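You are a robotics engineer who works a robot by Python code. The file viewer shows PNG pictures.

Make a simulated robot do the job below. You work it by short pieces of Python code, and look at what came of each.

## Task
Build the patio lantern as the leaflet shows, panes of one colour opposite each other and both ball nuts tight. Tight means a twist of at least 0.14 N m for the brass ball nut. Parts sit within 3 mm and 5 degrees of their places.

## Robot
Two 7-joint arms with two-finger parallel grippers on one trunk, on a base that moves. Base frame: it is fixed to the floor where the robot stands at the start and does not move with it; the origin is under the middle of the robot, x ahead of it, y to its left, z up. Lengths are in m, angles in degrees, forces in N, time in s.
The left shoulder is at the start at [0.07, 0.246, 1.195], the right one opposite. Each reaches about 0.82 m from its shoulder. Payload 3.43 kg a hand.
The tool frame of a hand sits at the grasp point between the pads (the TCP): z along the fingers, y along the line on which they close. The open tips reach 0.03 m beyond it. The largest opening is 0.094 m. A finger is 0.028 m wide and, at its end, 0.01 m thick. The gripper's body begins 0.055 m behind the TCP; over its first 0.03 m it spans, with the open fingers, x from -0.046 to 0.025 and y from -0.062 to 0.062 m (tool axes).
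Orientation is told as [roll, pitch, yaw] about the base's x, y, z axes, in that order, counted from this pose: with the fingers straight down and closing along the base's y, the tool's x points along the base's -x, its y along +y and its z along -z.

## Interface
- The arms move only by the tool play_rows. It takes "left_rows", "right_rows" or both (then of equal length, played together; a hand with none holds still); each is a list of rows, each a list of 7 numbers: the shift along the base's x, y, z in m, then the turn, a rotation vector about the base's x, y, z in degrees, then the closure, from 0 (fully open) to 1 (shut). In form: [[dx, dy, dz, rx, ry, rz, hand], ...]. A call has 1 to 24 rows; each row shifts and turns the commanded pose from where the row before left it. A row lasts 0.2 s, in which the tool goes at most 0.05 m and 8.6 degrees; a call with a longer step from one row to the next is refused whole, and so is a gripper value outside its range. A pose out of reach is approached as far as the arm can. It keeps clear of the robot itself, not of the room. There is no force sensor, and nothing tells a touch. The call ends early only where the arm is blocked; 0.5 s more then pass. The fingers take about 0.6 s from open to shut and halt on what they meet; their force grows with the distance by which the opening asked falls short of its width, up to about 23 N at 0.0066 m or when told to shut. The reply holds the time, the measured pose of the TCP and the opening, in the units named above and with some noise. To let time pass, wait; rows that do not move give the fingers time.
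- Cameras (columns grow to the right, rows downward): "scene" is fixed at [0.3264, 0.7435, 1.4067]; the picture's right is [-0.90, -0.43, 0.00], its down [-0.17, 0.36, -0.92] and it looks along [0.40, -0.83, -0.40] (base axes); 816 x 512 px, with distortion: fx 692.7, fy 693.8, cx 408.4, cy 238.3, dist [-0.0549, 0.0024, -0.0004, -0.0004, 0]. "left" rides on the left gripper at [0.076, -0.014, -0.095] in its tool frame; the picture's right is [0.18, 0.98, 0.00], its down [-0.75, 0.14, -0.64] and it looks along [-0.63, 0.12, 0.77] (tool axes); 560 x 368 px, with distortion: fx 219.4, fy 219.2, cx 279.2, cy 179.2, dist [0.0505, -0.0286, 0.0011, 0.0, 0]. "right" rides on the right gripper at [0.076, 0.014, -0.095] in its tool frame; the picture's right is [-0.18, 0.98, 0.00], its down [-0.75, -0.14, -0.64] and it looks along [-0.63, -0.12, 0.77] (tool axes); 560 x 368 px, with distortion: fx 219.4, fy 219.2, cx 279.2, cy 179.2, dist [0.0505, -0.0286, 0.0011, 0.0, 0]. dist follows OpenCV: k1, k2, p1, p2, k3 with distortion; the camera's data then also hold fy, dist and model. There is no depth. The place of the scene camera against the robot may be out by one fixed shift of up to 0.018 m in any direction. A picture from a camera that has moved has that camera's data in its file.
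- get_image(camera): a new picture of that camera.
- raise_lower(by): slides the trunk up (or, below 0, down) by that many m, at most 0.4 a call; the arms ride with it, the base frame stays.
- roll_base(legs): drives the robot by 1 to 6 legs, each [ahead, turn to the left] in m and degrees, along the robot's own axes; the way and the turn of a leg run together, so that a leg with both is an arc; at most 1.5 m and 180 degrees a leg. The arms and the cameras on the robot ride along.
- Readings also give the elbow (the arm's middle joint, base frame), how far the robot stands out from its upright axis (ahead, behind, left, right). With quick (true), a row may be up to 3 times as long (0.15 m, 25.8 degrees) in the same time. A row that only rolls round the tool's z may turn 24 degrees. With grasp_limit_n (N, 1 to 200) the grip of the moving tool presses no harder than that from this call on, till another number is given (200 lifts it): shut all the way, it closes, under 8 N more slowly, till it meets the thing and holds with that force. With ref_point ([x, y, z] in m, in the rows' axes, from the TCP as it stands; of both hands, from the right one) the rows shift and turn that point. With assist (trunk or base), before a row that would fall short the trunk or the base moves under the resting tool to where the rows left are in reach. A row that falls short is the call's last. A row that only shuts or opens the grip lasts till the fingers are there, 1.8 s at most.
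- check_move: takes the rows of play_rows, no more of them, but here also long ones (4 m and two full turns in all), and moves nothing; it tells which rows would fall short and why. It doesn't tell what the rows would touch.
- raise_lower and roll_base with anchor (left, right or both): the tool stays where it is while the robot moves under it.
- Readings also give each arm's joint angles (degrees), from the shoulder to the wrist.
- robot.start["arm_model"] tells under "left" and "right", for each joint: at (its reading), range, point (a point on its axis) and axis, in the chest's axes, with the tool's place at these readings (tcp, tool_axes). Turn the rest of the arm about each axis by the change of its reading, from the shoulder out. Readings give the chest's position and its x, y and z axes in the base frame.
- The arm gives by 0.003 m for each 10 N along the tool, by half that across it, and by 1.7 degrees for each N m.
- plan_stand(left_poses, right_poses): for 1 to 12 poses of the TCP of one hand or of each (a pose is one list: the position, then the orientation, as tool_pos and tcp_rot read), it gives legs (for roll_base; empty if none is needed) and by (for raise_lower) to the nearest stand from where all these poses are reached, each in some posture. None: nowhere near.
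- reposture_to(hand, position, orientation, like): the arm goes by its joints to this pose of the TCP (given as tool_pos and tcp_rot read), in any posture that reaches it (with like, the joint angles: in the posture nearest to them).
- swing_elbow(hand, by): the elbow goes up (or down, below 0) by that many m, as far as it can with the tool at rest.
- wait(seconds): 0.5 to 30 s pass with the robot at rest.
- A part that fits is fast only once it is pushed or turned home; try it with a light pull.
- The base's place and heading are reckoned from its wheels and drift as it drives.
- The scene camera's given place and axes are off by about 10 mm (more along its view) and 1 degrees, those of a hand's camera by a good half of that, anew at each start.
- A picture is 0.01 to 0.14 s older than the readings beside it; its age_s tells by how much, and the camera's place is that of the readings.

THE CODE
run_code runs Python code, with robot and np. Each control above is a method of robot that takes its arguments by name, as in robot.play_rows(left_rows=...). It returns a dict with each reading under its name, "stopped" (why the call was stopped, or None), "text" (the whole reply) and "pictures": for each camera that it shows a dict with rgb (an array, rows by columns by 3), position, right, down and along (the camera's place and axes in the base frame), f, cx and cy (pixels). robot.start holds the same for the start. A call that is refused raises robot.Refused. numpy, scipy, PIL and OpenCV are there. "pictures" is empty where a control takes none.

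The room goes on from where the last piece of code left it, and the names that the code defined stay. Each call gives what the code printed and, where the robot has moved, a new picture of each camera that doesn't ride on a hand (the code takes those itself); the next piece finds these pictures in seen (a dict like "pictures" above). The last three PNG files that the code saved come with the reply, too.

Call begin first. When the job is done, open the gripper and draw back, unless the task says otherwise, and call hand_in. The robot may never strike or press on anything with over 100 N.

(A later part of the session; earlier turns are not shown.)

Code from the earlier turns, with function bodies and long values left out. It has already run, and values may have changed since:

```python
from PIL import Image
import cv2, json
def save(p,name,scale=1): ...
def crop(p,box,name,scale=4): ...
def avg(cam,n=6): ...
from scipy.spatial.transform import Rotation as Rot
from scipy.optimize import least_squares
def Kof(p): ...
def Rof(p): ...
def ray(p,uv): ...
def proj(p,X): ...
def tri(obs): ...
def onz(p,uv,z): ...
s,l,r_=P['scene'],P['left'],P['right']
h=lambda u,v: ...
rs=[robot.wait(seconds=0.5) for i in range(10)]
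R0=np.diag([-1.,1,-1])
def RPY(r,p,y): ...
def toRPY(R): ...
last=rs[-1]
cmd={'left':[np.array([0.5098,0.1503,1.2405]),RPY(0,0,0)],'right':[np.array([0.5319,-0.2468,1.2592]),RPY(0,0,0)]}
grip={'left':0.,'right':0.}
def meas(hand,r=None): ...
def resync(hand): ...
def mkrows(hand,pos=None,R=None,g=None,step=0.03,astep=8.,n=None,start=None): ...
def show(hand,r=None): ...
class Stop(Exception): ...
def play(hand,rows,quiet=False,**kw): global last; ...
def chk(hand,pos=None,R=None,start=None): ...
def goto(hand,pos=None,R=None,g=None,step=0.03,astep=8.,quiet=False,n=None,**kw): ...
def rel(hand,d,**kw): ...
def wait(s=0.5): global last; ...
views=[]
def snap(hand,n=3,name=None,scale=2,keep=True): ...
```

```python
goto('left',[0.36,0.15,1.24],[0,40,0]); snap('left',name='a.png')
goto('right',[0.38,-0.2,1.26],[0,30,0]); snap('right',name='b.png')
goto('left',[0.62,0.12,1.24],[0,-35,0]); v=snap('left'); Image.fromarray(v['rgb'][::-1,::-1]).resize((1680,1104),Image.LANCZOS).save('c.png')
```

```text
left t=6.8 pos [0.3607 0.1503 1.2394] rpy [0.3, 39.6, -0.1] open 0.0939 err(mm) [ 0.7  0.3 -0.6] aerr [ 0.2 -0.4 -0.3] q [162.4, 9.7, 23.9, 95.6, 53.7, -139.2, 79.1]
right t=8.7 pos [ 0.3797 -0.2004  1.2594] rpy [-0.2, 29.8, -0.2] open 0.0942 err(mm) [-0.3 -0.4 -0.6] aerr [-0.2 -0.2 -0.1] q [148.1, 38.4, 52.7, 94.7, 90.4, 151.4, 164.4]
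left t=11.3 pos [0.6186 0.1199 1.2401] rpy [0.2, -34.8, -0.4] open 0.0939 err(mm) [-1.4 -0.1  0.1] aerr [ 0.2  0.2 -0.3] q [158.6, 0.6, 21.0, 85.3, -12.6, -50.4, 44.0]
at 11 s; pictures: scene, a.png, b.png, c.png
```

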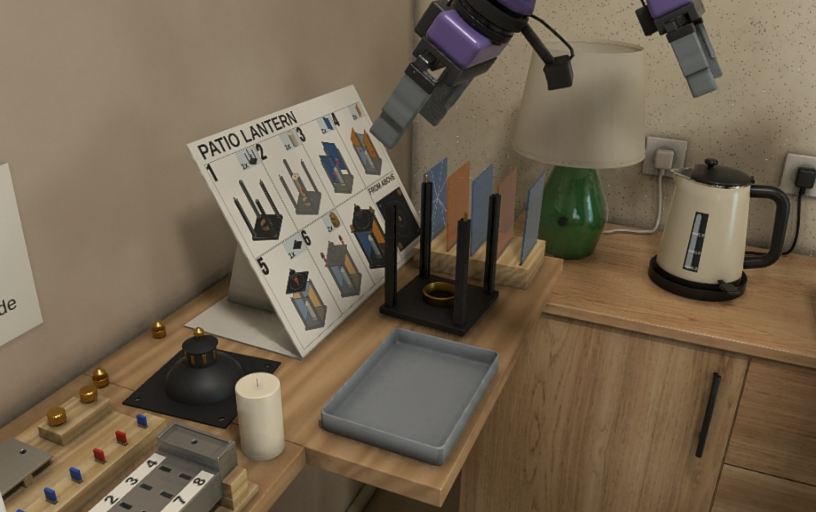

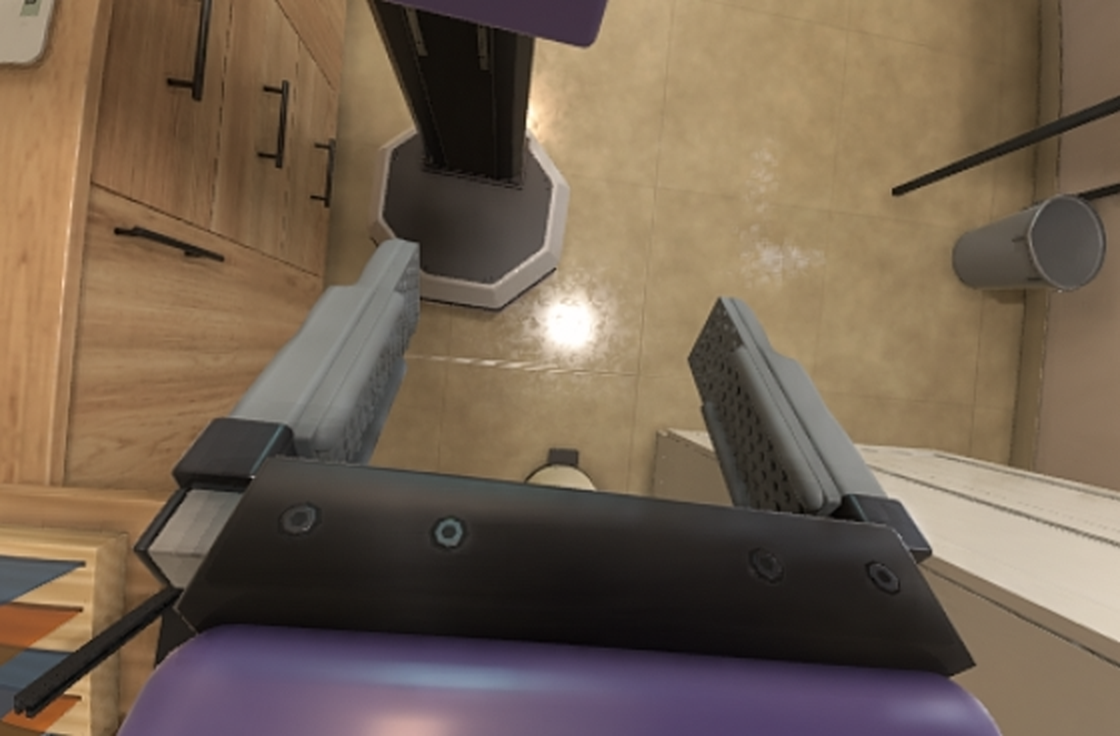

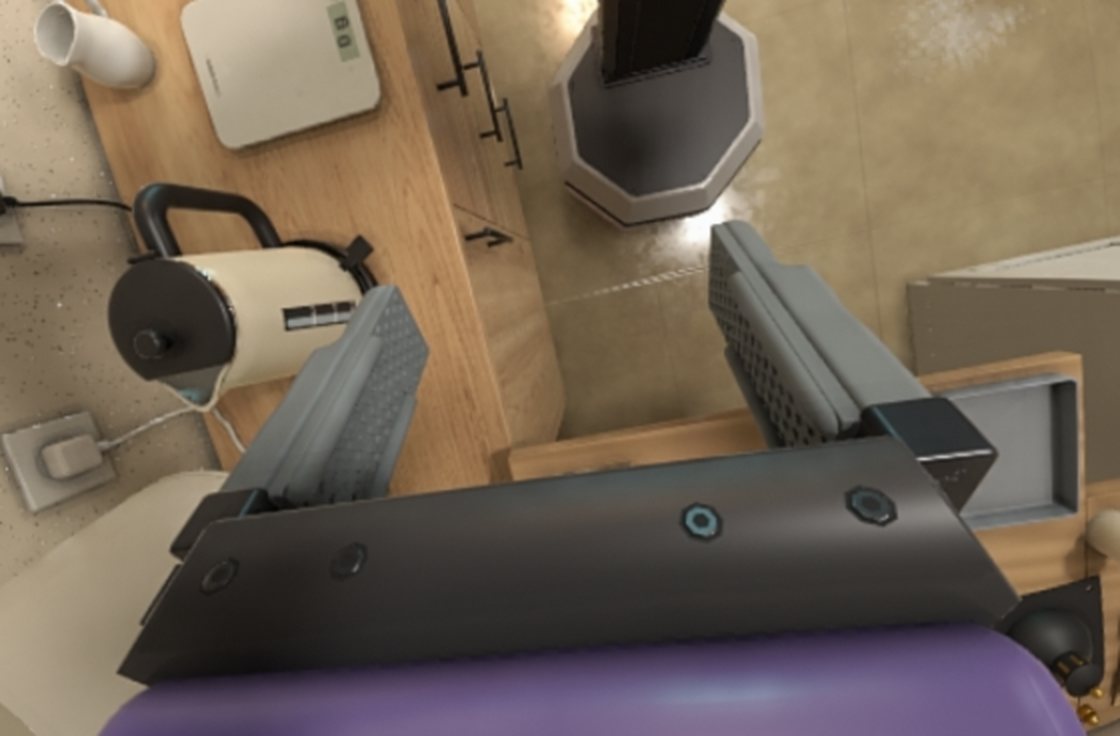

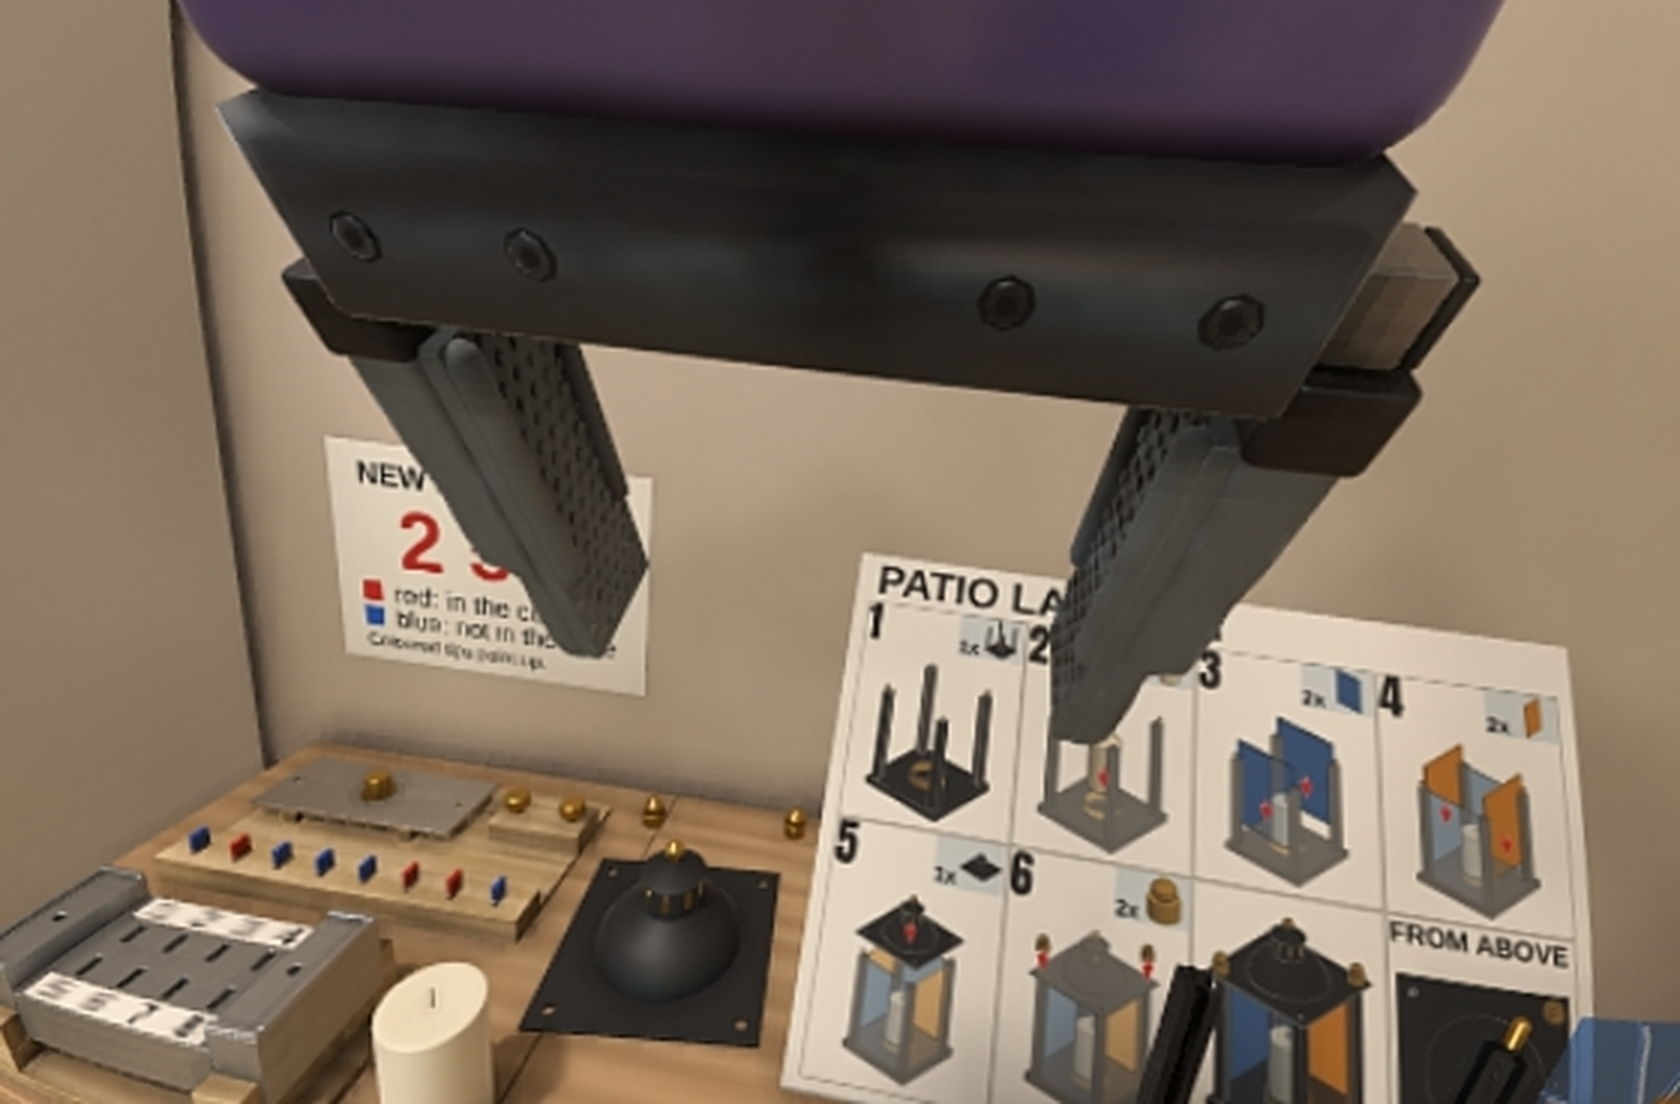

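```python
v0,v1,va,vb,vc=views[:5]
print('pedal',onz(va,h(562,450),0.03),onz(v0,h(627,105),0.03))
print('base front',onz(va,h(497,308),0.03),onz(va,h(557,268),0.03),onz(vb,h(622,228),0.03),onz(vb,h(712,210),0.03))
print('cab corner',onz(va,h(657,431),0.0),onz(v0,h(752,90),0.0),onz(vb,h(908,282),0.0),onz(v0,h(697,250),0.0))
print('counter edge',onz(vb,h(505,445),0.88),onz(vb,h(410,50),0.88), onz(va,h(65,480),0.88))
print('kettle knob',tri([(s,h(1422,325)),(vb,h(148,345))]))
print('lamp switch',tri([(s,h(1125,443)),(v1,h(323,222))]))
print('table corner R',tri([(s,h(1126,520)),(v1,h(478,137)),(vb,h(510,450))]))
# lamp shade rims: assume centre on the ray through (1160,330)
for y in [-0.45,-0.5,-0.55,-0.6]:
    d=ray(s,h(1165,300)); X=s['position']+d*(y-s['position'][1])/d[1]; print(X,proj(v1,X)*2)
    d=ray(s,h(1165,85)); X=s['position']+d*(y-s['position'][1])/d[1]; print('  top',X,proj(v1,X)*2)
c3=lambda u,v:(559-u/3,367-v/3)
print('nut1',tri([(s,h(317,657)),(v0,h(518,452)),(vc,c3(795,822))]))
print('nut2',tri([(s,h(201,755)),(v0,h(596,453)),(vc,c3(654,810))]))
```

```text
pedal [0.6311 0.3484 0.03  ] [0.6344 0.3548 0.03  ]
base front [0.2302 0.0943 0.03  ] [0.0825 0.2566 0.03  ] [ 0.2362 -0.1075  0.03  ] [0.2321 0.1477 0.03  ]
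cab corner [0.542  0.6502 0.    ] [0.5491 0.6686 0.    ] [0.5224 0.6645 0.    ] [0.997  0.7028 0.    ]
counter edge [ 0.5444 -0.3305  0.88  ] [ 0.1018 -0.3491  0.88  ] [ 0.5395 -0.2621  0.88  ]
kettle knob (array([ 0.3543, -0.5829,  1.0302]), [array([-2.3, -0.2]), array([-0.9, -2.2])])
lamp switch (array([ 0.599 , -0.5146,  0.8949]), [array([-0.3, -0.1]), array([-0.2, -0.3])])
table corner R (array([ 0.547 , -0.3225,  0.9024]), [array([1.5, 1. ]), array([ 1.4, -0.6]), array([-1.1,  1.8])])
[ 0.561  -0.45    1.0613] [283.1153 249.1908]
  top [ 0.5786 -0.45    1.2452] [ 96.6624 488.0774]
[ 0.5708 -0.5     1.0468] [238.8568 263.2986]
  top [ 0.5891 -0.5     1.2384] [ 37.1546 499.3749]
[ 0.5806 -0.55    1.0323] [200.221  275.7025]
  top [ 0.5997 -0.55    1.2316] [ -8.4084 507.7753]
[ 0.5905 -0.6     1.0179] [166.338  286.6998]
  top [ 0.6102 -0.6     1.2249] [-42.5404 513.8099]
nut1 (array([0.9674, 0.1745, 0.9235]), [array([2.8, 3.8]), array([0. , 0.9]), array([-0.4,  1.5])])
nut2 (array([0.95  , 0.2893, 0.9226]), [array([2.9, 3.9]), array([-0.2,  1. ]), array([-0.2,  1.2])])
at 11 s; pictures: none, as the robot has not moved
```

```python
goto('left',[0.38,0.17,1.27],[0,0,0]); goto('right',[0.36,-0.18,1.28],[0,0,0])
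print(last['right_elbow'],last['left_elbow'],last['stands out'])
snap('left'); snap('right')
b0=np.array(last['robot x, y, heading'])
last=robot.roll_base(legs=[[0.23,0]])
print(last['text'])
```

```text
left t=13.8 pos [0.3803 0.1692 1.2702] rpy [-0.1, -0.1, -0.1] open 0.0939 err(mm) [ 0.3 -0.8  0.2] aerr [-0.1 -0.1 -0.1] q [169.7, 35.9, 43.9, 108.4, 2.7, -109.7, 81.2]
right t=15.0 pos [ 0.3739 -0.1919  1.2723] rpy [-0.1, 15.9, 0.2] open 0.0942 err(mm) [ 13.9 -11.9  -7.7] aerr [-0.1 15.9  0.2] q [169.1, 29.6, 34.6, 101.6, 115.3, 124.3, 172.6]
[0.1441, -0.3755, 1.4459] [0.1383, 0.4, 1.4344] [0.475, 0.272, 0.477, 0.453]
t: 16.8
left_tool_pos: [0.6045, 0.1681, 1.2723]
left_tcp_rot: [0.0, -0.2, 0.0]
left_opening: 0.0939
left_joint angles: [169.6, 35.8, 43.9, 108.5, 2.7, -109.6, 81.2]
left_elbow: [0.3649, 0.3988, 1.4321]
right_tool_pos: [0.5962, -0.1927, 1.2714]
right_tcp_rot: [-0.2, 15.8, 0.2]
right_opening: 0.0942
right_joint angles: [169.1, 29.6, 34.7, 101.6, 115.2, 124.3, 172.6]
right_elbow: [0.3698, -0.3748, 1.4447]
trunk travel left (down, up): [-0.776, 0.064]
robot x, y, heading: [0.2265, 0.0013, 0.0]
stands out: [0.471, 0.272, 0.477, 0.453]
chest position: [0.225, 0.0007, 1.1951]
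chest axes: [[1.0, -0.0011, 0.0028], [0.0011, 1.0, 0.0], [-0.0028, 0.0, 1.0]]
at 17 s; pictures: scene
```

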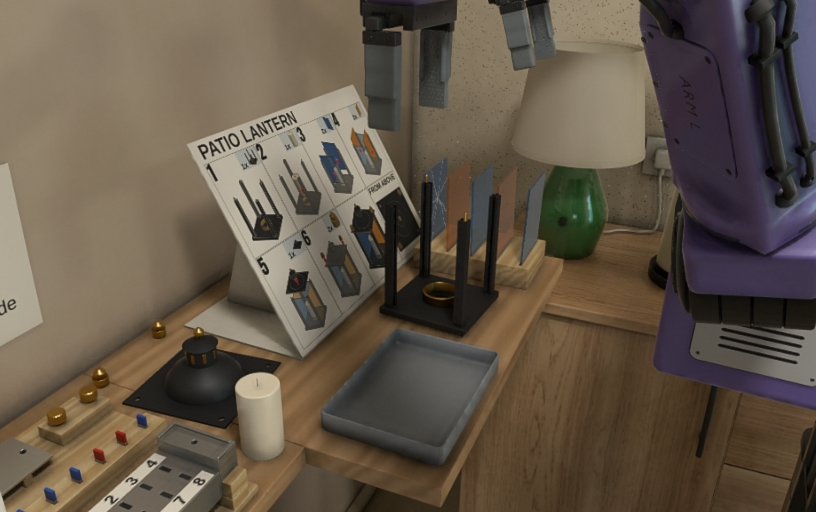

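```python
AM=robot.start['arm_model']
def fk(hand,q,chest=None,axes=None,full=False):
    m=AM[hand]; T=np.eye(4); pts=[]
    for i in range(7):
        a=np.array(m['axis'][i]); a=a/np.linalg.norm(a); p=np.array(m['point'][i])
        pts.append(T[:3,:3]@p+T[:3,3])
        Ri=Rot.from_rotvec(a*np.radians(q[i]-m['at'][i])).as_matrix(); Ti=np.eye(4); Ti[:3,:3]=Ri; Ti[:3,3]=p-Ri@p
        T=T@Ti
    c=np.array(last['chest position'] if chest is None else chest); A=np.eye(3) if axes is None else np.array(axes).T
    tcp=c+A@(T[:3,:3]@np.array(m['tcp'])+T[:3,3]); R=A@T[:3,:3]@np.array(m['tool_axes']).T
    if full: return tcp,R,[c+A@p for p in pts]
    return tcp,R
wait(1)
print(last['text'])
for hd in ['left','right']:
    p,R,pts=fk(hd,last[hd+'_joint angles'],axes=last['chest axes'],full=True); print(p,toRPY(R)); print(np.array(pts))
for v in views:
    p,R=fk(v['hand'],v['q'],v['chest']); print(v['hand'],(p-v['meas'][0])*1000,(p-v['cmd'][0])*1000,Rot.from_matrix(R@v['meas'][1].T).as_rotvec(degrees=True), v['meas'][1].T@(v['position']-v['meas'][0]))
def ik(hand,pos,R,q0,w=0.002,chest=None):
    if np.shape(R)==(3,): R=RPY(*R)
    rg=np.array(AM[hand]['range'])
    def f(q):
        p,Rq=fk(hand,q,chest); return np.r_[(p-pos)*100,Rot.from_matrix(Rq@R.T).as_rotvec(degrees=True)*0.3,(q-q0)*w]
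    r=least_squares(f,np.clip(q0,rg[:,0]+1,rg[:,1]-1),bounds=(rg[:,0],rg[:,1])); return r.x,np.linalg.norm(r.fun[:6])
rng=np.random.default_rng(0)
for yaw in [0,90,-90]:
  print('yaw',yaw)
  for i in range(8):
    rg=np.array(AM['right']['range']); q0=rng.uniform(rg[:,0],rg[:,1])*0.8; q0[:4]=[130,40,50,90]
    q,e=ik('right',np.array([0.66,-0.2,1.2]),[0,0,yaw],q0)
    if e<0.1: print(np.round(q),fk('right',q,full=True)[2][3])
```

```text
t: 17.8
left_tool_pos: [0.6063, 0.1694, 1.2705]
left_tcp_rot: [0.0, 0.0, 0.0]
left_opening: 0.0939
left_joint angles: [169.6, 35.8, 43.9, 108.5, 2.7, -109.6, 81.2]
left_elbow: [0.3649, 0.3988, 1.4321]
right_tool_pos: [0.5982, -0.1906, 1.2707]
right_tcp_rot: [-0.1, 16.0, 0.2]
right_opening: 0.0942
right_joint angles: [169.1, 29.7, 34.7, 101.6, 115.2, 124.4, 172.6]
right_elbow: [0.3698, -0.3748, 1.4447]
trunk travel left (down, up): [-0.776, 0.064]
robot x, y, heading: [0.2265, 0.0013, 0.0]
stands out: [0.475, 0.272, 0.477, 0.453]
chest position: [0.2281, 0.0003, 1.1956]
chest axes: [[1.0, -0.001, -0.0002], [0.001, 1.0, 0.0], [0.0002, 0.0, 1.0]]
[0.6076 0.1696 1.2702] [-0.0457  0.0081 -0.1621]
[[0.2981 0.1773 1.1957]
 [0.2981 0.2466 1.1957]
 [0.3109 0.2974 1.265 ]
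 [0.3639 0.3992 1.4346]
 [0.4497 0.3334 1.4597]
 [0.6076 0.1696 1.4602]
 [0.6076 0.1696 1.4052]]
[ 0.5995 -0.1917  1.2715] [-0.0895 15.9323  0.1957]
[[ 0.2977 -0.1768  1.1957]
 [ 0.2977 -0.246   1.1957]
 [ 0.3119 -0.2891  1.2697]
 [ 0.3707 -0.3749  1.4463]
 [ 0.4673 -0.3239  1.4662]
 [ 0.6517 -0.1912  1.4542]
 [ 0.6366 -0.1913  1.4013]]
left [-1.6731  0.1192  0.2583] [-0.4731  0.8192  0.5583] [-0.0474  0.1187 -0.0143] [ 0.0769 -0.015  -0.0941]
right [-0.2542  1.4371  1.6074] [-0.5542  0.8371  1.1074] [-0.0952  0.0164  0.0216] [ 0.0756  0.0155 -0.0948]
left [-0.9954 -0.1092  1.7071] [-0.2954  0.1908  1.1071] [-0.0776  0.0637  0.0924] [ 0.0769 -0.0144 -0.0952]
right [-0.236   0.6223  1.4454] [-0.536   0.2223  0.8454] [-0.1482 -0.0931  0.099 ] [ 0.0754  0.0148 -0.0958]
left [-0.3188  0.8344  0.6936] [-1.7188  0.7344  0.7936] [-0.2946 -0.0802 -0.0455] [ 0.0757 -0.0131 -0.0947]
left [-1.7288  1.6215  0.5387] [-0.9288  0.6215  0.5387] [ 0.0401  0.1098 -0.0548] [ 0.0755 -0.0122 -0.0945]
right [-2.2689  1.0193 -0.8538] [ 11.6311 -10.8807  -8.5538] [-0.0202  0.0429  0.0296] [ 0.0761  0.0151 -0.0925]
yaw 0
[170.  25.  25. 109.  -2. -89.  57.] [ 0.3708 -0.3581  1.4542]
[ 95.  49. 117. 109.  30. 164. 169.] [ 0.5046 -0.4486  1.2263]
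[170.  25.  25. 109.  -2. -89.  57.] [ 0.3708 -0.3582  1.4542]
[170.  25.  25. 109.  -2. -89.  57.] [ 0.3708 -0.3581  1.4542]
[ 126.   53.   81.  109.   72.  127. -168.] [ 0.462  -0.4585  1.308 ]
yaw 90
[170.  25.  25. 109.  -2. -89. -33.] [ 0.3708 -0.3582  1.4542]
[170.  25.  25. 109.  -2. -89. -33.] [ 0.3708 -0.3581  1.4542]
[ 157.   42.   44.  109.  -14. -103.  -13.] [ 0.4089 -0.4228  1.3984]
[143.  49.  61. 109.  88. 114. 104.] [ 0.435  -0.4469  1.3556]
[170.  25.  25. 109. 126.  89.  95.] [ 0.3708 -0.3582  1.4542]
[138.  51.  67. 109.  83. 118. 104.] [ 0.4439 -0.4521  1.3402]
yaw -90
[170.  25.  25. 109.  -2. -89. 147.] [ 0.3708 -0.3581  1.4542]
[ 132.   52.   74.  109.  -18. -123. -172.] [ 0.4534 -0.4562  1.3234]
[170.  25.  25. 109.  -2. -89. 147.] [ 0.3708 -0.3581  1.4542]
[131.  52.  75. 109.  77. 123. -77.] [ 0.4539 -0.4564  1.3225]
[107.  52. 103. 109.  52. 145. -86.] [ 0.4877 -0.4571  1.2597]
[170.  25.  25. 109.  -2. -89. 147.] [ 0.3708 -0.3582  1.4542]
[  95.   49.  117.  109.   -2. -164. -132.] [ 0.5046 -0.4486  1.2263]
[167.  31.  30. 109.  -7. -93. 154.] [ 0.3823 -0.3824  1.4386]
at 18 s; pictures: scene
```

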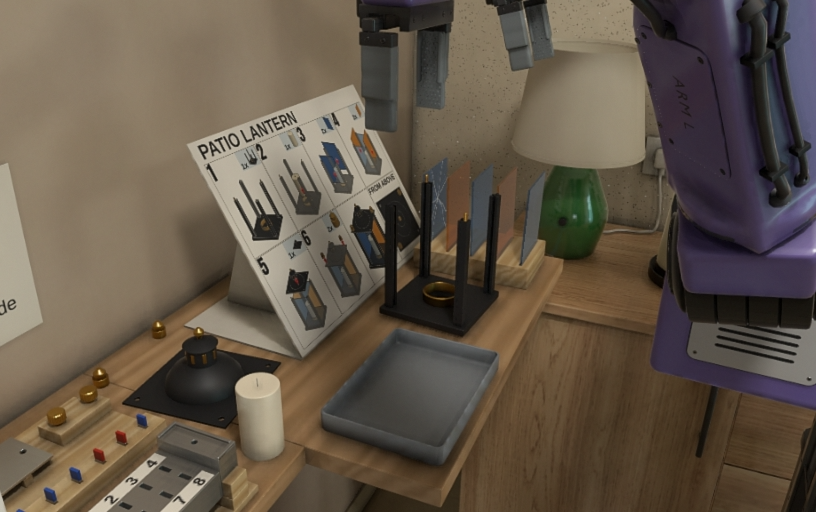

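```python
qa=np.array(last['right_joint angles'])
qb,e=ik('right',np.array([0.66,-0.17,1.29]),[0,0,0],np.array([160,25,35,100,-5,-100,60.])); print(qb,e)
for t in np.linspace(0,1,9):
    p,R,pts=fk('right',qa+(qb-qa)*t,full=True); print(p,R[:,2],p+R@[0.076,0.014,-0.095],pts[3])
```

```text
[ 168.3569   24.056    35.5738   94.9905    8.652  -108.6977   69.2725] 0.0004677686321516293
[ 0.5997 -0.1913  1.2715] [-0.2743 -0.0028 -0.9616] [ 0.5526 -0.1774  1.3837] [ 0.371  -0.3747  1.4463]
[ 0.7103 -0.2237  1.2798] [ 0.3014 -0.1856 -0.9353] [ 0.6113 -0.2328  1.3513] [ 0.3717 -0.3715  1.4477]
[ 0.7995 -0.2175  1.3425] [ 0.7649 -0.1658 -0.6224] [ 0.6935 -0.2674  1.3781] [ 0.3724 -0.3682  1.4492]
[ 0.8388 -0.1666  1.4178] [ 0.9659  0.0887 -0.2433] [ 0.7563 -0.2513  1.4499] [ 0.373  -0.3649  1.4505]
[ 0.8237 -0.0912  1.4604] [ 0.8808  0.4721 -0.0362] [ 0.7677 -0.1836  1.5181] [ 0.3737 -0.3616  1.4518]
[ 0.7725 -0.0291  1.4463] [ 0.6059  0.7852 -0.1274] [ 0.7268 -0.1005  1.5347] [ 0.3744 -0.3583  1.4531]
[ 0.7143 -0.0167  1.3859] [ 0.2951  0.8364 -0.4619] [ 0.6614 -0.0542  1.4898] [ 0.375  -0.3549  1.4544]
[ 0.6739 -0.069   1.3184] [ 0.0774  0.5462 -0.834 ] [ 0.6072 -0.0771  1.4208] [ 0.3757 -0.3516  1.4556]
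[ 0.66 -0.17  1.29] [ 0.  0. -1.] [ 0.584 -0.156  1.385] [ 0.3763 -0.3482  1.4567]
at 18 s; pictures: none, as the robot has not moved
```

```python
cmd['left']=[np.array([0.6065,0.1698,1.2702]),RPY(0,0,0)]
def play(hand,rows,quiet=False,tol=(0.005,2.5),**kw):
    global last
    for i in range(0,len(rows),24):
        ch=rows[i:i+24]
        last=robot.play_rows(**{hand+'_rows':ch},**kw)
        for w in ch:
            cmd[hand][0]=cmd[hand][0]+np.array(w[:3]); cmd[hand][1]=Rot.from_rotvec(w[3:6],degrees=True).as_matrix()@cmd[hand][1]; grip[hand]=w[6]
        p,R=meas(hand); e=np.linalg.norm(p-cmd[hand][0]); a=np.linalg.norm(Rot.from_matrix(R@cmd[hand][1].T).as_rotvec(degrees=True))
        extra=[k for k in last if k not in robot.start]
        if extra: print({k:last[k] for k in extra})
        if last['stopped'] or e>tol[0] or a>tol[1]:
            print(last['text']); show(hand); raise Stop(str(last['stopped']))
    if not quiet: show(hand)
    return last
def reposture(hand,pos,rpy,like=None):
    global last
    kw={} if like is None else {'like':[float(x) for x in like]}
    last=robot.reposture_to(hand=hand,position=[float(x) for x in pos],orientation=[float(x) for x in rpy],**kw)
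    cmd[hand]=[np.array(pos,float),RPY(*rpy)]; show(hand)
    extra=[k for k in last if k not in robot.start]
    if extra: print({k:last[k] for k in extra})
reposture('right',[0.66,-0.17,1.29],[0,0,0],qb)
wait(0.5)
print(last['text'])
nv0=len(views)
snap('left',name='a.png'); snap('right',name='b.png');
```

```text
right t=22.8 pos [ 0.6593 -0.1699  1.2894] rpy [0.0, -0.1, 0.1] open 0.0942 err(mm) [-0.7  0.1 -0.6] aerr [ 0.  -0.1  0.1] q [166.5, 26.1, 38.4, 95.0, 6.9, -110.0, 71.9]
t: 23.3
left_tool_pos: [0.6062, 0.1693, 1.2706]
left_tcp_rot: [0.0, 0.0, 0.0]
left_opening: 0.0939
left_joint angles: [169.6, 35.8, 43.9, 108.5, 2.6, -109.6, 81.2]
left_elbow: [0.3639, 0.397, 1.4358]
right_tool_pos: [0.6594, -0.1697, 1.2895]
right_tcp_rot: [0.0, -0.1, 0.0]
right_opening: 0.0942
right_joint angles: [166.5, 26.0, 38.4, 94.9, 7.0, -110.1, 71.9]
right_elbow: [0.3806, -0.3602, 1.4512]
trunk travel left (down, up): [-0.776, 0.064]
robot x, y, heading: [0.2265, 0.0013, 0.0]
stands out: [0.488, 0.272, 0.477, 0.435]
chest position: [0.228, 0.0002, 1.1959]
chest axes: [[1.0, -0.001, -0.0001], [0.001, 1.0, 0.0001], [0.0001, -0.0001, 1.0]]
at 23 s; pictures: scene, a.png, b.png
```

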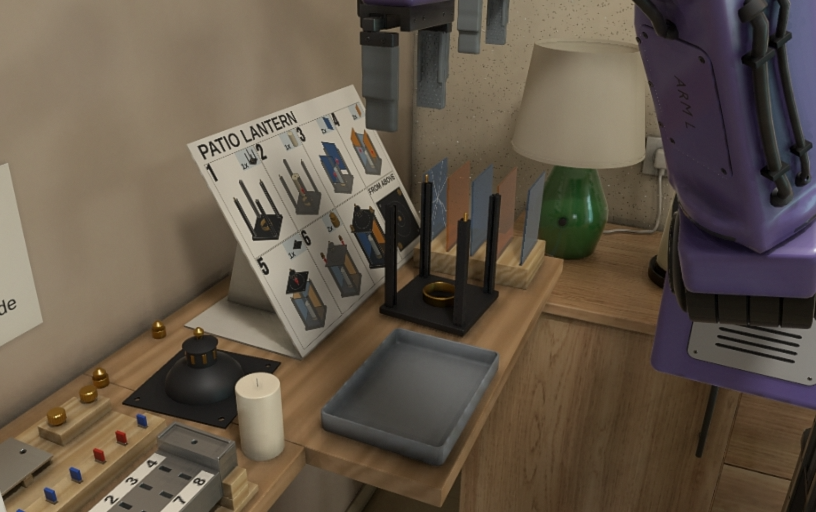

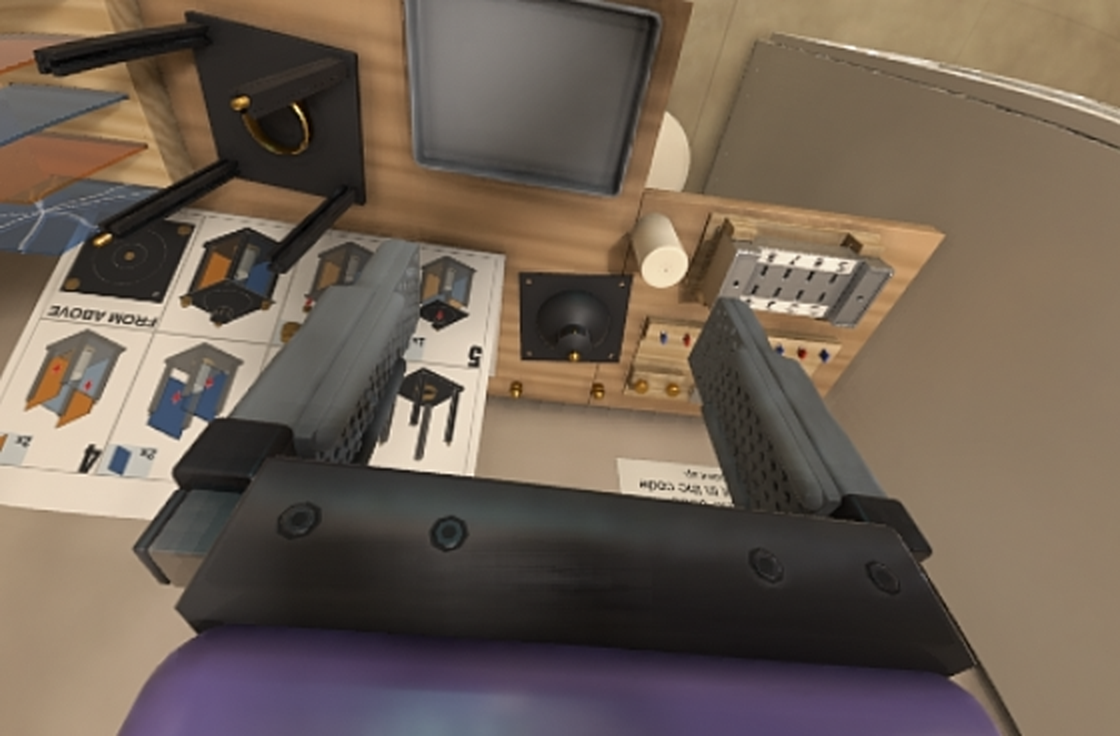

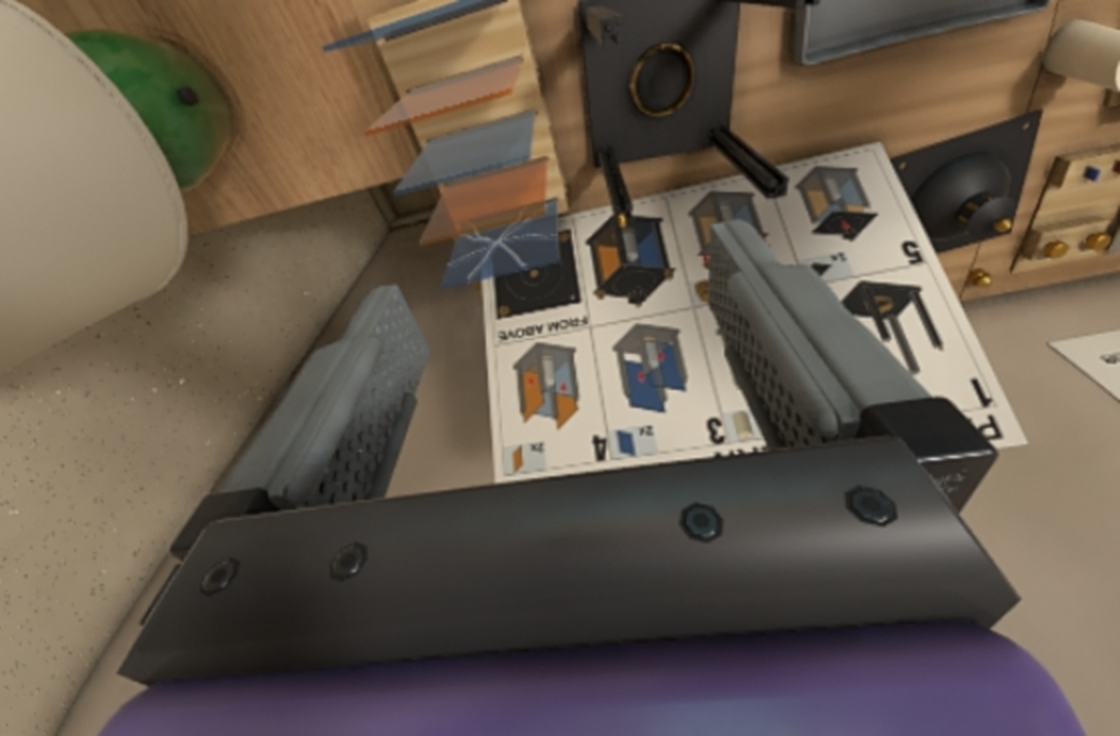

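```python
def handpts(hand,op=0.094):
    pts=[]
    for z in [0.03,0.015,0,-0.025,-0.05]:
        t=0.01 if z>0.005 else 0.018
        for x in [-0.014,0.014]:
            for y in [op/2,op/2+t]: pts+= [[x,y,z],[x,-y,z]]
    for z in [-0.055,-0.085,-0.11,-0.14]:
        for x in [-0.046,-0.01,0.025 if z>-0.09 else 0.04]:
            for y in [-0.062,-0.03,0,0.03,0.062]: pts.append([x,y,z])
    for z in [-0.16,-0.19,-0.22]:
        for a in np.arange(0,6.28,0.785): pts.append([0.05*np.cos(a),0.05*np.sin(a),z])
    cy=-0.014 if hand=='left' else 0.014
    for d in np.array([[1,0,0],[-1,0,0],[0,1,0],[0,-1,0],[0,0,1],[0,0,-1]])*0.022: pts.append(np.array([0.085,cy,-0.105])+d)
    return np.array(pts)
def dbox(P,lo,hi):
    d=np.maximum(np.maximum(np.array(lo)-P,P-np.array(hi)),0); return np.linalg.norm(d,axis=1)
LB=np.array([0.763,0.14,0.912]); LT=np.array([0.908,0.14,1.177])
def dleaf(P):
    e=(LT-LB)/np.linalg.norm(LT-LB); n=np.array([-e[2],0,e[0]]); Q=np.stack([(P-LB)@e,P[:,1],(P-LB)@n],1)
    return dbox(Q,[0,-0.262,-0.004],[np.linalg.norm(LT-LB),0.143,0])
OBS={'lantern':lambda P:dbox(P,[0.595,-0.14,0.9],[0.73,0.0,1.09]),
 'panes':lambda P:dbox(P,[0.56,-0.305,0.9],[0.75,-0.185,1.068]),
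 'leaflet':dleaf,'wall':lambda P:0.995-P[:,0],'table':lambda P:dbox(P,[0.515,-0.33,0.8],[1.0,0.7,0.91]),
 'lamp':lambda P:np.hypot(np.maximum(np.hypot(P[:,0]-0.6,P[:,1]+0.56)-0.135,0),np.maximum(P[:,2]-1.24,0)),
 'candle':lambda P:dbox(P,[0.69,0.265,0.9],[0.735,0.315,1.005]),
 'roof':lambda P:np.minimum(dbox(P,[0.76,0.155,0.9],[0.91,0.305,0.918]),np.minimum(dbox(P,[0.795,0.19,0.9],[0.877,0.272,0.95]),dbox(P,[0.818,0.213,0.9],[0.854,0.249,0.99]))),
 'tray':lambda P:dbox(P,[0.52,0.03,0.9],[0.69,0.25,0.935]),
 'lock':lambda P:dbox(P,[0.68,0.31,0.9],[0.98,0.6,0.965]),
 'cab':lambda P:0.65-P[:,1]}
def clear(hand,pos,R,op=None,skip=()):
    if np.shape(R)==(3,): R=RPY(*R)
    op=(1-grip[hand])*0.094 if op is None else op
    Pn=np.array(pos)+handpts(hand,op)@R.T
    d={k:f(Pn).min() for k,f in OBS.items() if k not in skip}
    o='left' if hand=='right' else 'right'
    Po=cmd[o][0]+handpts(o,(1-grip[o])*0.094)@cmd[o][1].T
    d['other']=np.linalg.norm(Pn[:,None]-Po[None],axis=2).min()
    k=min(d,key=d.get); return round(float(d[k]),4),k
def pathclear(hand,rows,skip=(),start=None):
    p,R=start or cmd[hand]; best=(9,'')
    for w in rows:
        p=p+np.array(w[:3]); R=Rot.from_rotvec(w[3:6],degrees=True).as_matrix()@R
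        best=min(best,clear(hand,p,R,(1-w[6])*0.094,skip))
    return best
def sgo(hand,pos=None,R=None,g=None,step=0.03,astep=8.,margin=0.025,skip=(),quiet=False,**kw):
    rows,pos,R,g=mkrows(hand,pos,R,g,step,astep)
    c=pathclear(hand,rows,skip)
    if c[0]<margin: raise Stop(f'clearance {c}')
    t=robot.check_move(**{hand+'_rows':rows if len(rows)<=24 else mkrows(hand,pos,R,g,n=24)[0]})['text']
    if 'every row is in reach' not in t: raise Stop(t)
    return play(hand,rows,quiet,**kw)
def tour(hand,poses):
    for pos,rpy in poses:
        try:
            sgo(hand,pos,rpy,quiet=True); wait(0.6); show(hand); snap(hand)
        except Stop as e:
            print('skip',pos,rpy,str(e)[:200])
            if last['stopped']: raise
def sheet(vs,name,cols=4,sc=0.7):
    ims=[cv2.resize(v['rgb'],None,fx=sc,fy=sc,interpolation=cv2.INTER_AREA) for v in vs]
    for im,v in zip(ims,vs): cv2.putText(im,str(v.get('id','')),(5,20),0,0.7,(255,255,0),2)
    while len(ims)%cols: ims.append(np.zeros_like(ims[0]))
    Image.fromarray(np.vstack([np.hstack(ims[i:i+cols]) for i in range(0,len(ims),cols)])).save(name)
sgo('left',[0.62,0.26,1.25],[0,0,0])
n1=len(views)
tour('right',[([0.66,-0.10,1.22],[0,0,0]),([0.72,-0.08,1.22],[0,-20,0]),([0.72,-0.17,1.18],[0,-25,15]),([0.73,-0.02,1.18],[0,-20,-20]),
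 ([0.74,-0.03,1.25],[0,0,-50]),([0.76,-0.05,1.26],[0,0,-85]),([0.70,-0.10,1.20],[0,-20,-45]),([0.62,-0.08,1.16],[0,0,0]),([0.64,-0.16,1.16],[0,0,45]),
 ([0.72,-0.14,1.22],[0,-10,60]),([0.75,-0.12,1.26],[0,0,90]),([0.66,-0.10,1.18],[0,0,90]),([0.74,-0.08,1.25],[0,-15,120]),([0.68,-0.12,1.24],[15,-10,30]),([0.68,-0.15,1.24],[-15,-10,0]),([0.62,-0.22,1.2],[0,0,0])])
sheet(views[n1:],'a.png'); print(last['right_elbow'],last['chest position'])
```

```text
{"left joints allow a turn about the tool's z of": [300.0, -90.0]}
left t=24.7 pos [0.6192 0.2606 1.2485] rpy [-0.1, 0.0, 0.0] open 0.0939 err(mm) [-0.8  0.6 -1.5] aerr [-0.1  0.   0. ] q [162.0, 55.9, 49.0, 110.8, -5.9, -124.6, 88.0]
{"right joints allow a turn about the tool's z of": [110.0, -320.0]}
right t=26.6 pos [ 0.6587 -0.0992  1.2201] rpy [0.0, -0.1, 0.0] open 0.0942 err(mm) [-1.3  0.8  0.1] aerr [ 0.  -0.1  0. ] q [156.1, 23.1, 47.9, 100.5, -3.8, -97.0, 78.2]
{"right joints allow a turn about the tool's z of": [110.0, -310.0]}
right t=28.4 pos [ 0.7211 -0.0803  1.2192] rpy [0.1, -19.8, -0.1] open 0.0942 err(mm) [ 1.1 -0.3 -0.8] aerr [ 0.1  0.2 -0.1] q [155.1, 20.5, 48.8, 100.9, -26.7, -78.6, 78.0]
{"right joints allow a turn about the tool's z of": [130.0, -250.0]}
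right t=30.4 pos [ 0.7207 -0.1702  1.1805] rpy [0.0, -25.0, 15.1] open 0.0942 err(mm) [ 0.7 -0.2  0.5] aerr [ 0.  -0.   0.1] q [155.8, 42.8, 43.0, 115.8, -44.9, -70.1, 59.3]
{"right joints allow a turn about the tool's z of": [100.0, -330.0]}
right t=32.8 pos [ 0.7302 -0.0186  1.1797] rpy [0.0, -19.8, -20.2] open 0.0942 err(mm) [ 0.2  1.4 -0.3] aerr [ 0.1  0.2 -0.2] q [152.0, 2.6, 46.3, 92.2, -21.6, -77.0, 99.5]
{"right joints allow a turn about the tool's z of": [60.0, -350.0]}
right t=35.0 pos [ 0.7393 -0.0306  1.2491] rpy [0.0, 0.1, -49.9] open 0.0942 err(mm) [-0.7 -0.6 -0.9] aerr [0.1 0.1 0.1] q [147.9, 0.5, 42.1, 68.4, 12.1, -105.5, 121.5]
{"right joints allow a turn about the tool's z of": [30.0, -360.0]}
right t=37.1 pos [ 0.7604 -0.0498  1.2608] rpy [-0.1, -0.3, -85.1] open 0.0942 err(mm) [0.4 0.2 0.8] aerr [-0.3  0.1 -0.1] q [148.9, -3.7, 32.4, 62.8, 20.9, -107.9, 149.9]
{"right joints allow a turn about the tool's z of": [60.0, -360.0]}
right t=39.5 pos [ 0.7004 -0.0993  1.2002] rpy [0.0, -20.1, -44.9] open 0.0942 err(mm) [0.4 0.7 0.2] aerr [-0.1 -0.1  0.1] q [161.8, 7.8, 39.3, 100.8, -15.4, -84.1, 119.1]
{"right joints allow a turn about the tool's z of": [110.0, -330.0]}
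right t=42.0 pos [ 0.6196 -0.0789  1.1591] rpy [0.3, 0.0, 0.1] open 0.0942 err(mm) [-0.4  1.1 -0.9] aerr [0.3 0.  0.1] q [152.4, 25.9, 52.1, 113.4, -14.1, -86.1, 84.7]
{"right joints allow a turn about the tool's z of": [160.0, -270.0]}
right t=44.5 pos [ 0.6396 -0.1592  1.16  ] rpy [0.1, -0.1, 44.6] open 0.0942 err(mm) [-0.4  0.8  0. ] aerr [ 0.1 -0.  -0.4] q [143.7, 44.5, 57.5, 115.5, -22.4, -101.1, 44.6]
{"right joints allow a turn about the tool's z of": [200.0, -240.0]}
right t=46.3 pos [ 0.7199 -0.1404  1.2199] rpy [-0.2, -9.8, 59.8] open 0.0942 err(mm) [-0.1 -0.4 -0.1] aerr [-0.3 -0.1 -0.2] q [135.9, 39.1, 66.7, 95.5, -21.7, -102.9, 22.9]
{"right joints allow a turn about the tool's z of": [220.0, -210.0]}
right t=48.3 pos [ 0.7511 -0.1189  1.2596] rpy [0.1, -0.1, 89.9] open 0.0942 err(mm) [ 1.1  1.1 -0.4] aerr [ 0.1  0.1 -0.1] q [131.8, 24.1, 71.0, 73.8, -9.5, -125.5, 0.8]
{"right joints allow a turn about the tool's z of": [210.0, -230.0]}
right t=50.5 pos [ 0.6608 -0.1003  1.1804] rpy [0.1, -0.1, 89.9] open 0.0942 err(mm) [ 0.8 -0.3  0.4] aerr [ 0.1  0.1 -0.1] q [132.1, 35.0, 71.4, 105.0, -21.0, -108.0, 8.6]
{"right joints allow a turn about the tool's z of": [250.0, -180.0]}
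right t=52.7 pos [ 0.7408 -0.0789  1.2486] rpy [-0.1, -15.0, 120.2] open 0.0942 err(mm) [ 0.8  1.1 -1.4] aerr [ 0.  -0.1  0.2] q [121.9, 25.4, 82.2, 72.7, -7.0, -123.2, -26.0]
{"right joints allow a turn about the tool's z of": [150.0, -280.0]}
right t=56.0 pos [ 0.6798 -0.119   1.2389] rpy [15.3, -9.9, 29.9] open 0.0942 err(mm) [-0.2  1.  -1.1] aerr [ 0.2  0.2 -0. ] q [144.5, 41.0, 60.6, 100.2, -10.5, -95.4, 46.8]
{"right joints allow a turn about the tool's z of": [100.0, -310.0]}
right t=58.4 pos [ 0.6799 -0.1485  1.2402] rpy [-14.8, -10.0, 0.0] open 0.0942 err(mm) [-0.1  1.5  0.2] aerr [0.2 0.  0. ] q [159.7, 22.6, 46.5, 101.5, -15.1, -104.0, 83.6]
{"right joints allow a turn about the tool's z of": [90.0, -310.0]}
right t=60.4 pos [ 0.6195 -0.2183  1.2004] rpy [0.0, 0.0, -0.2] open 0.0942 err(mm) [-0.5  1.7  0.4] aerr [ 0.   0.  -0.2] q [156.5, 53.0, 50.3, 117.4, -14.7, -111.0, 87.3]
[0.3864, -0.4643, 1.3671] [0.227, -0.0005, 1.1968]
at 60 s; pictures: scene, a.png
```

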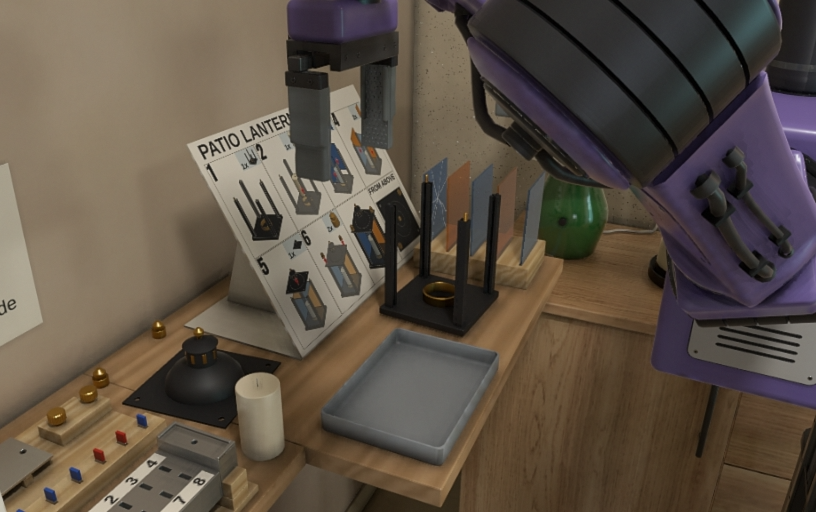

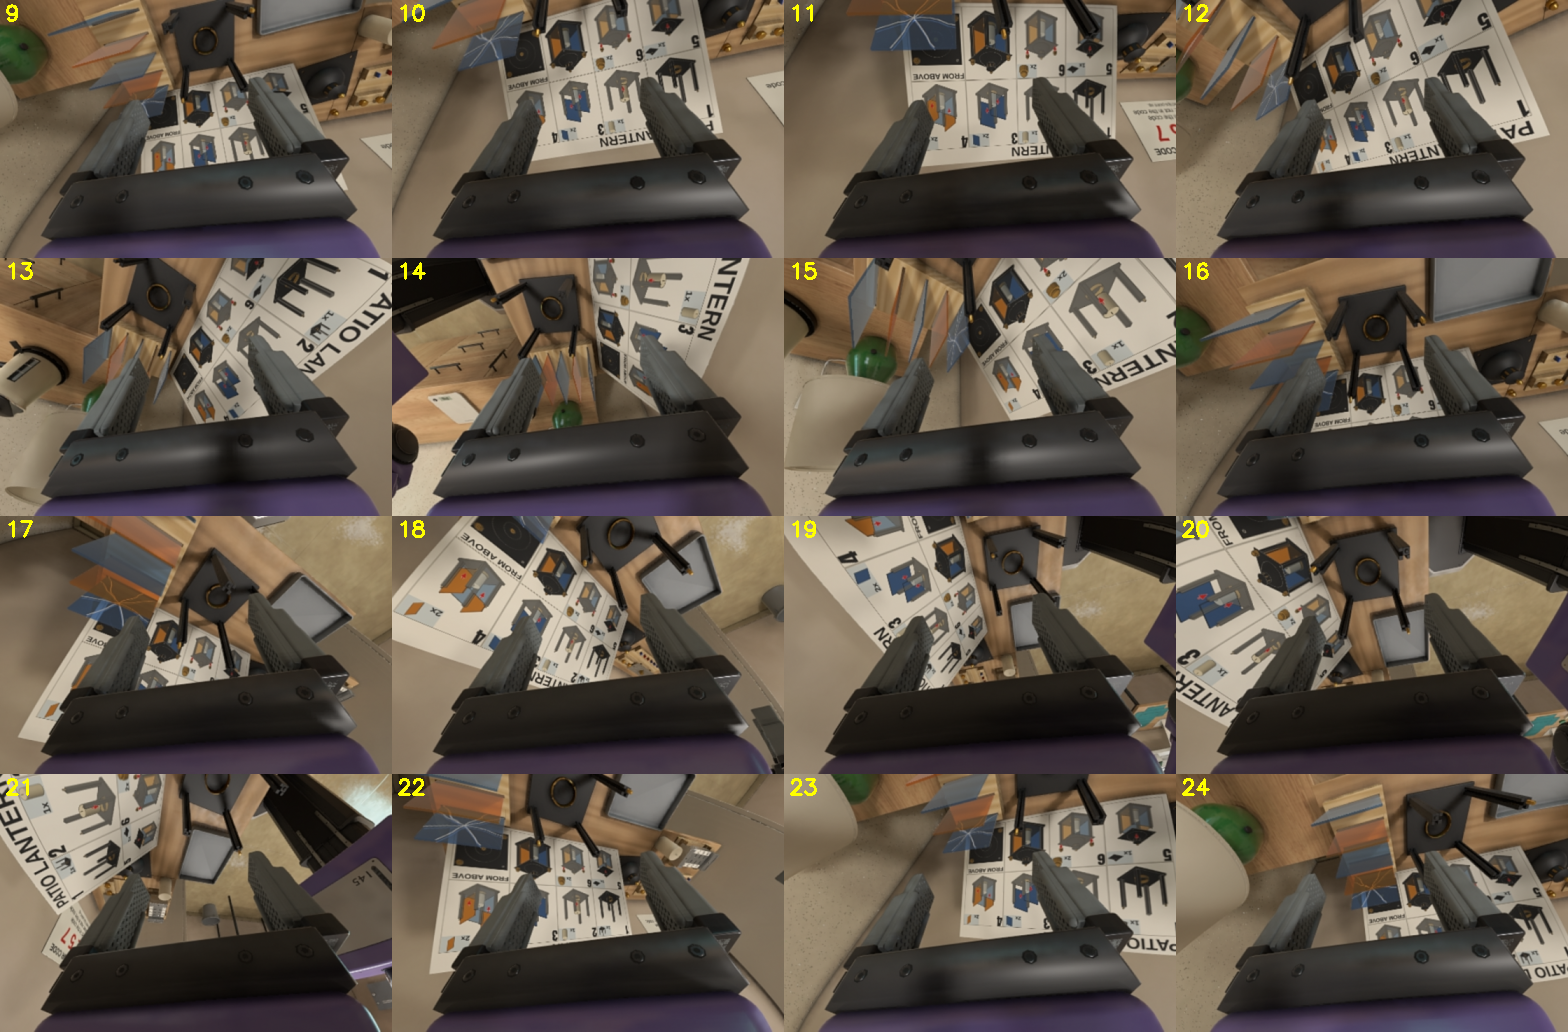

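```python
def play(hand,rows,quiet=False,tol=(0.005,2.5),**kw):
    global last
    for i in range(0,len(rows),24):
        ch=rows[i:i+24]
        last=robot.play_rows(**{hand+'_rows':ch},**kw)
        for w in ch:
            cmd[hand][0]=cmd[hand][0]+np.array(w[:3]); cmd[hand][1]=Rot.from_rotvec(w[3:6],degrees=True).as_matrix()@cmd[hand][1]; grip[hand]=w[6]
        p,R=meas(hand); e=np.linalg.norm(p-cmd[hand][0]); a=np.linalg.norm(Rot.from_matrix(R@cmd[hand][1].T).as_rotvec(degrees=True))
        extra=[k for k in last if k not in robot.start and 'allow a turn' not in k]
        if extra: print({k:last[k] for k in extra})
        if last['stopped'] or e>tol[0] or a>tol[1]:
            print(last['text']); show(hand); raise Stop(str(last['stopped']))
    if not quiet: show(hand)
    return last
sgo('right',[0.62,-0.27,1.26],[0,0,0])
n2=len(views)
tour('left',[([0.70,0.2,1.18],[0,0,0]),([0.66,0.08,1.22],[0,0,0]),([0.72,0.02,1.22],[0,-20,0]),([0.72,-0.04,1.19],[0,-25,15]),([0.73,0.06,1.18],[0,-20,-25]),
 ([0.72,0.04,1.22],[0,0,-50]),([0.76,0.0,1.26],[0,0,-90]),([0.66,0.0,1.18],[0,0,-90]),([0.72,0.02,1.24],[0,-15,-115]),([0.70,0.03,1.20],[0,-20,-45]),([0.62,-0.03,1.16],[0,0,0]),
 ([0.68,-0.04,1.18],[0,0,45]),([0.74,0.0,1.25],[0,0,80]),([0.68,0.02,1.24],[15,-10,0]),([0.68,0.0,1.24],[-15,-10,-20]),([0.72,0.16,1.14],[0,-10,-20])])
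sheet(views[n2:],'a.png'); print(last['left_elbow'],last['chest position'])
```

```text
right t=61.6 pos [ 0.6188 -0.2675  1.2603] rpy [0.0, 0.0, -0.2] open 0.0942 err(mm) [-1.2  2.5  0.3] aerr [-0.  -0.  -0.2] q [156.8, 58.7, 56.6, 109.5, -3.5, -132.1, 94.3]
left t=63.9 pos [0.701  0.1999 1.1799] rpy [0.0, 0.0, 0.0] open 0.0939 err(mm) [ 1.  -0.1 -0.1] aerr [0. 0. 0.] q [139.9, 43.9, 57.4, 101.5, -21.2, -108.5, 81.8]
left t=66.0 pos [0.6593 0.0808 1.2204] rpy [0.0, 0.0, 0.0] open 0.0939 err(mm) [-0.7  0.8  0.4] aerr [0. 0. 0.] q [144.7, 27.0, 61.9, 98.9, -10.2, -104.9, 91.0]
left t=67.8 pos [0.7203 0.0211 1.22  ] rpy [0.0, -20.0, 0.0] open 0.0939 err(mm) [0.3 1.1 0. ] aerr [0. 0. 0.] q [141.7, 17.7, 64.9, 94.1, -33.5, -90.0, 92.4]
left t=69.6 pos [ 0.7216 -0.0393  1.19  ] rpy [0.0, -25.1, 14.7] open 0.0939 err(mm) [1.6 0.7 0. ] aerr [ 0.  -0.1 -0.3] q [143.4, 1.7, 60.7, 88.1, -34.1, -86.1, 110.9]
left t=72.0 pos [0.731  0.0601 1.1793] rpy [0.0, -20.1, -25.1] open 0.0939 err(mm) [ 1.   0.1 -0.7] aerr [-0.  -0.1 -0.1] q [132.9, 31.6, 68.1, 102.6, -43.3, -83.4, 64.2]
left t=74.0 pos [0.721  0.0404 1.2204] rpy [0.1, -0.3, -50.0] open 0.0939 err(mm) [1.  0.4 0.4] aerr [-0.2 -0.3  0. ] q [130.3, 17.9, 71.9, 80.2, -14.5, -114.0, 44.7]
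left t=76.2 pos [ 0.7616 -0.0003  1.2599] rpy [-0.3, 0.0, -90.2] open 0.0939 err(mm) [ 1.6 -0.3 -0.1] aerr [ 0.   0.3 -0.2] q [123.5, 3.7, 81.2, 53.6, -10.2, -132.4, 10.0]
left t=78.4 pos [ 0.6598 -0.0003  1.1788] rpy [-0.1, 0.1, -89.9] open 0.0939 err(mm) [-0.2 -0.3 -1.2] aerr [0.1 0.1 0.1] q [121.8, 18.9, 83.2, 93.4, -22.8, -112.8, 20.3]
left t=80.4 pos [0.7205 0.021  1.239 ] rpy [0.0, -14.9, -115.2] open 0.0939 err(mm) [ 0.5  1.  -1. ] aerr [ 0.1 -0.  -0.2] q [113.1, 20.6, 95.9, 75.6, -16.2, -123.8, -9.8]
left t=83.4 pos [0.7002 0.0297 1.1997] rpy [0.1, -20.0, -45.3] open 0.0939 err(mm) [ 0.2 -0.3 -0.3] aerr [ 0.1 -0.1 -0.3] q [124.7, 32.7, 81.7, 103.1, -41.0, -90.5, 51.6]
left t=86.1 pos [ 0.6211 -0.0284  1.1609] rpy [-0.2, -0.1, -0.2] open 0.0939 err(mm) [1.1 1.6 0.9] aerr [-0.2 -0.1 -0.2] q [136.6, 12.6, 69.3, 98.9, -17.5, -93.4, 100.6]
left t=88.3 pos [ 0.6831 -0.0397  1.1802] rpy [0.2, 0.0, 44.8] open 0.0939 err(mm) [3.1 0.3 0.2] aerr [ 0.1  0.1 -0.2] q [141.4, 2.2, 57.5, 82.1, -5.3, -94.1, 130.8]
left t=90.4 pos [ 0.7422 -0.0005  1.252 ] rpy [0.0, -0.1, 79.9] open 0.0939 err(mm) [ 2.2 -0.5  2. ] aerr [ 0.1 -0.  -0.1] q [144.1, -2.3, 46.6, 62.7, 11.1, -108.8, 156.5]
left t=94.0 pos [0.6812 0.0197 1.2413] rpy [15.2, -9.9, -0.1] open 0.0939 err(mm) [ 1.2 -0.3  1.3] aerr [ 0.2  0.1 -0.1] q [142.9, 8.3, 66.3, 84.9, -12.9, -117.4, 103.6]
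left t=96.1 pos [ 0.682  -0.0009  1.2402] rpy [-14.7, -10.2, -20.1] open 0.0939 err(mm) [ 2.  -0.9  0.2] aerr [ 0.2 -0.3 -0. ] q [126.5, 26.7, 84.0, 93.3, -24.6, -97.2, 75.5]
left t=98.7 pos [0.7206 0.1598 1.1406] rpy [-0.1, -10.0, -19.9] open 0.0939 err(mm) [ 0.6 -0.2  0.6] aerr [-0.1  0.   0.1] q [122.3, 46.9, 74.1, 106.9, -41.6, -101.0, 69.0]
[0.4877, 0.4369, 1.3049] [0.2273, -0.0004, 1.1961]
at 99 s; pictures: scene, a.png
```

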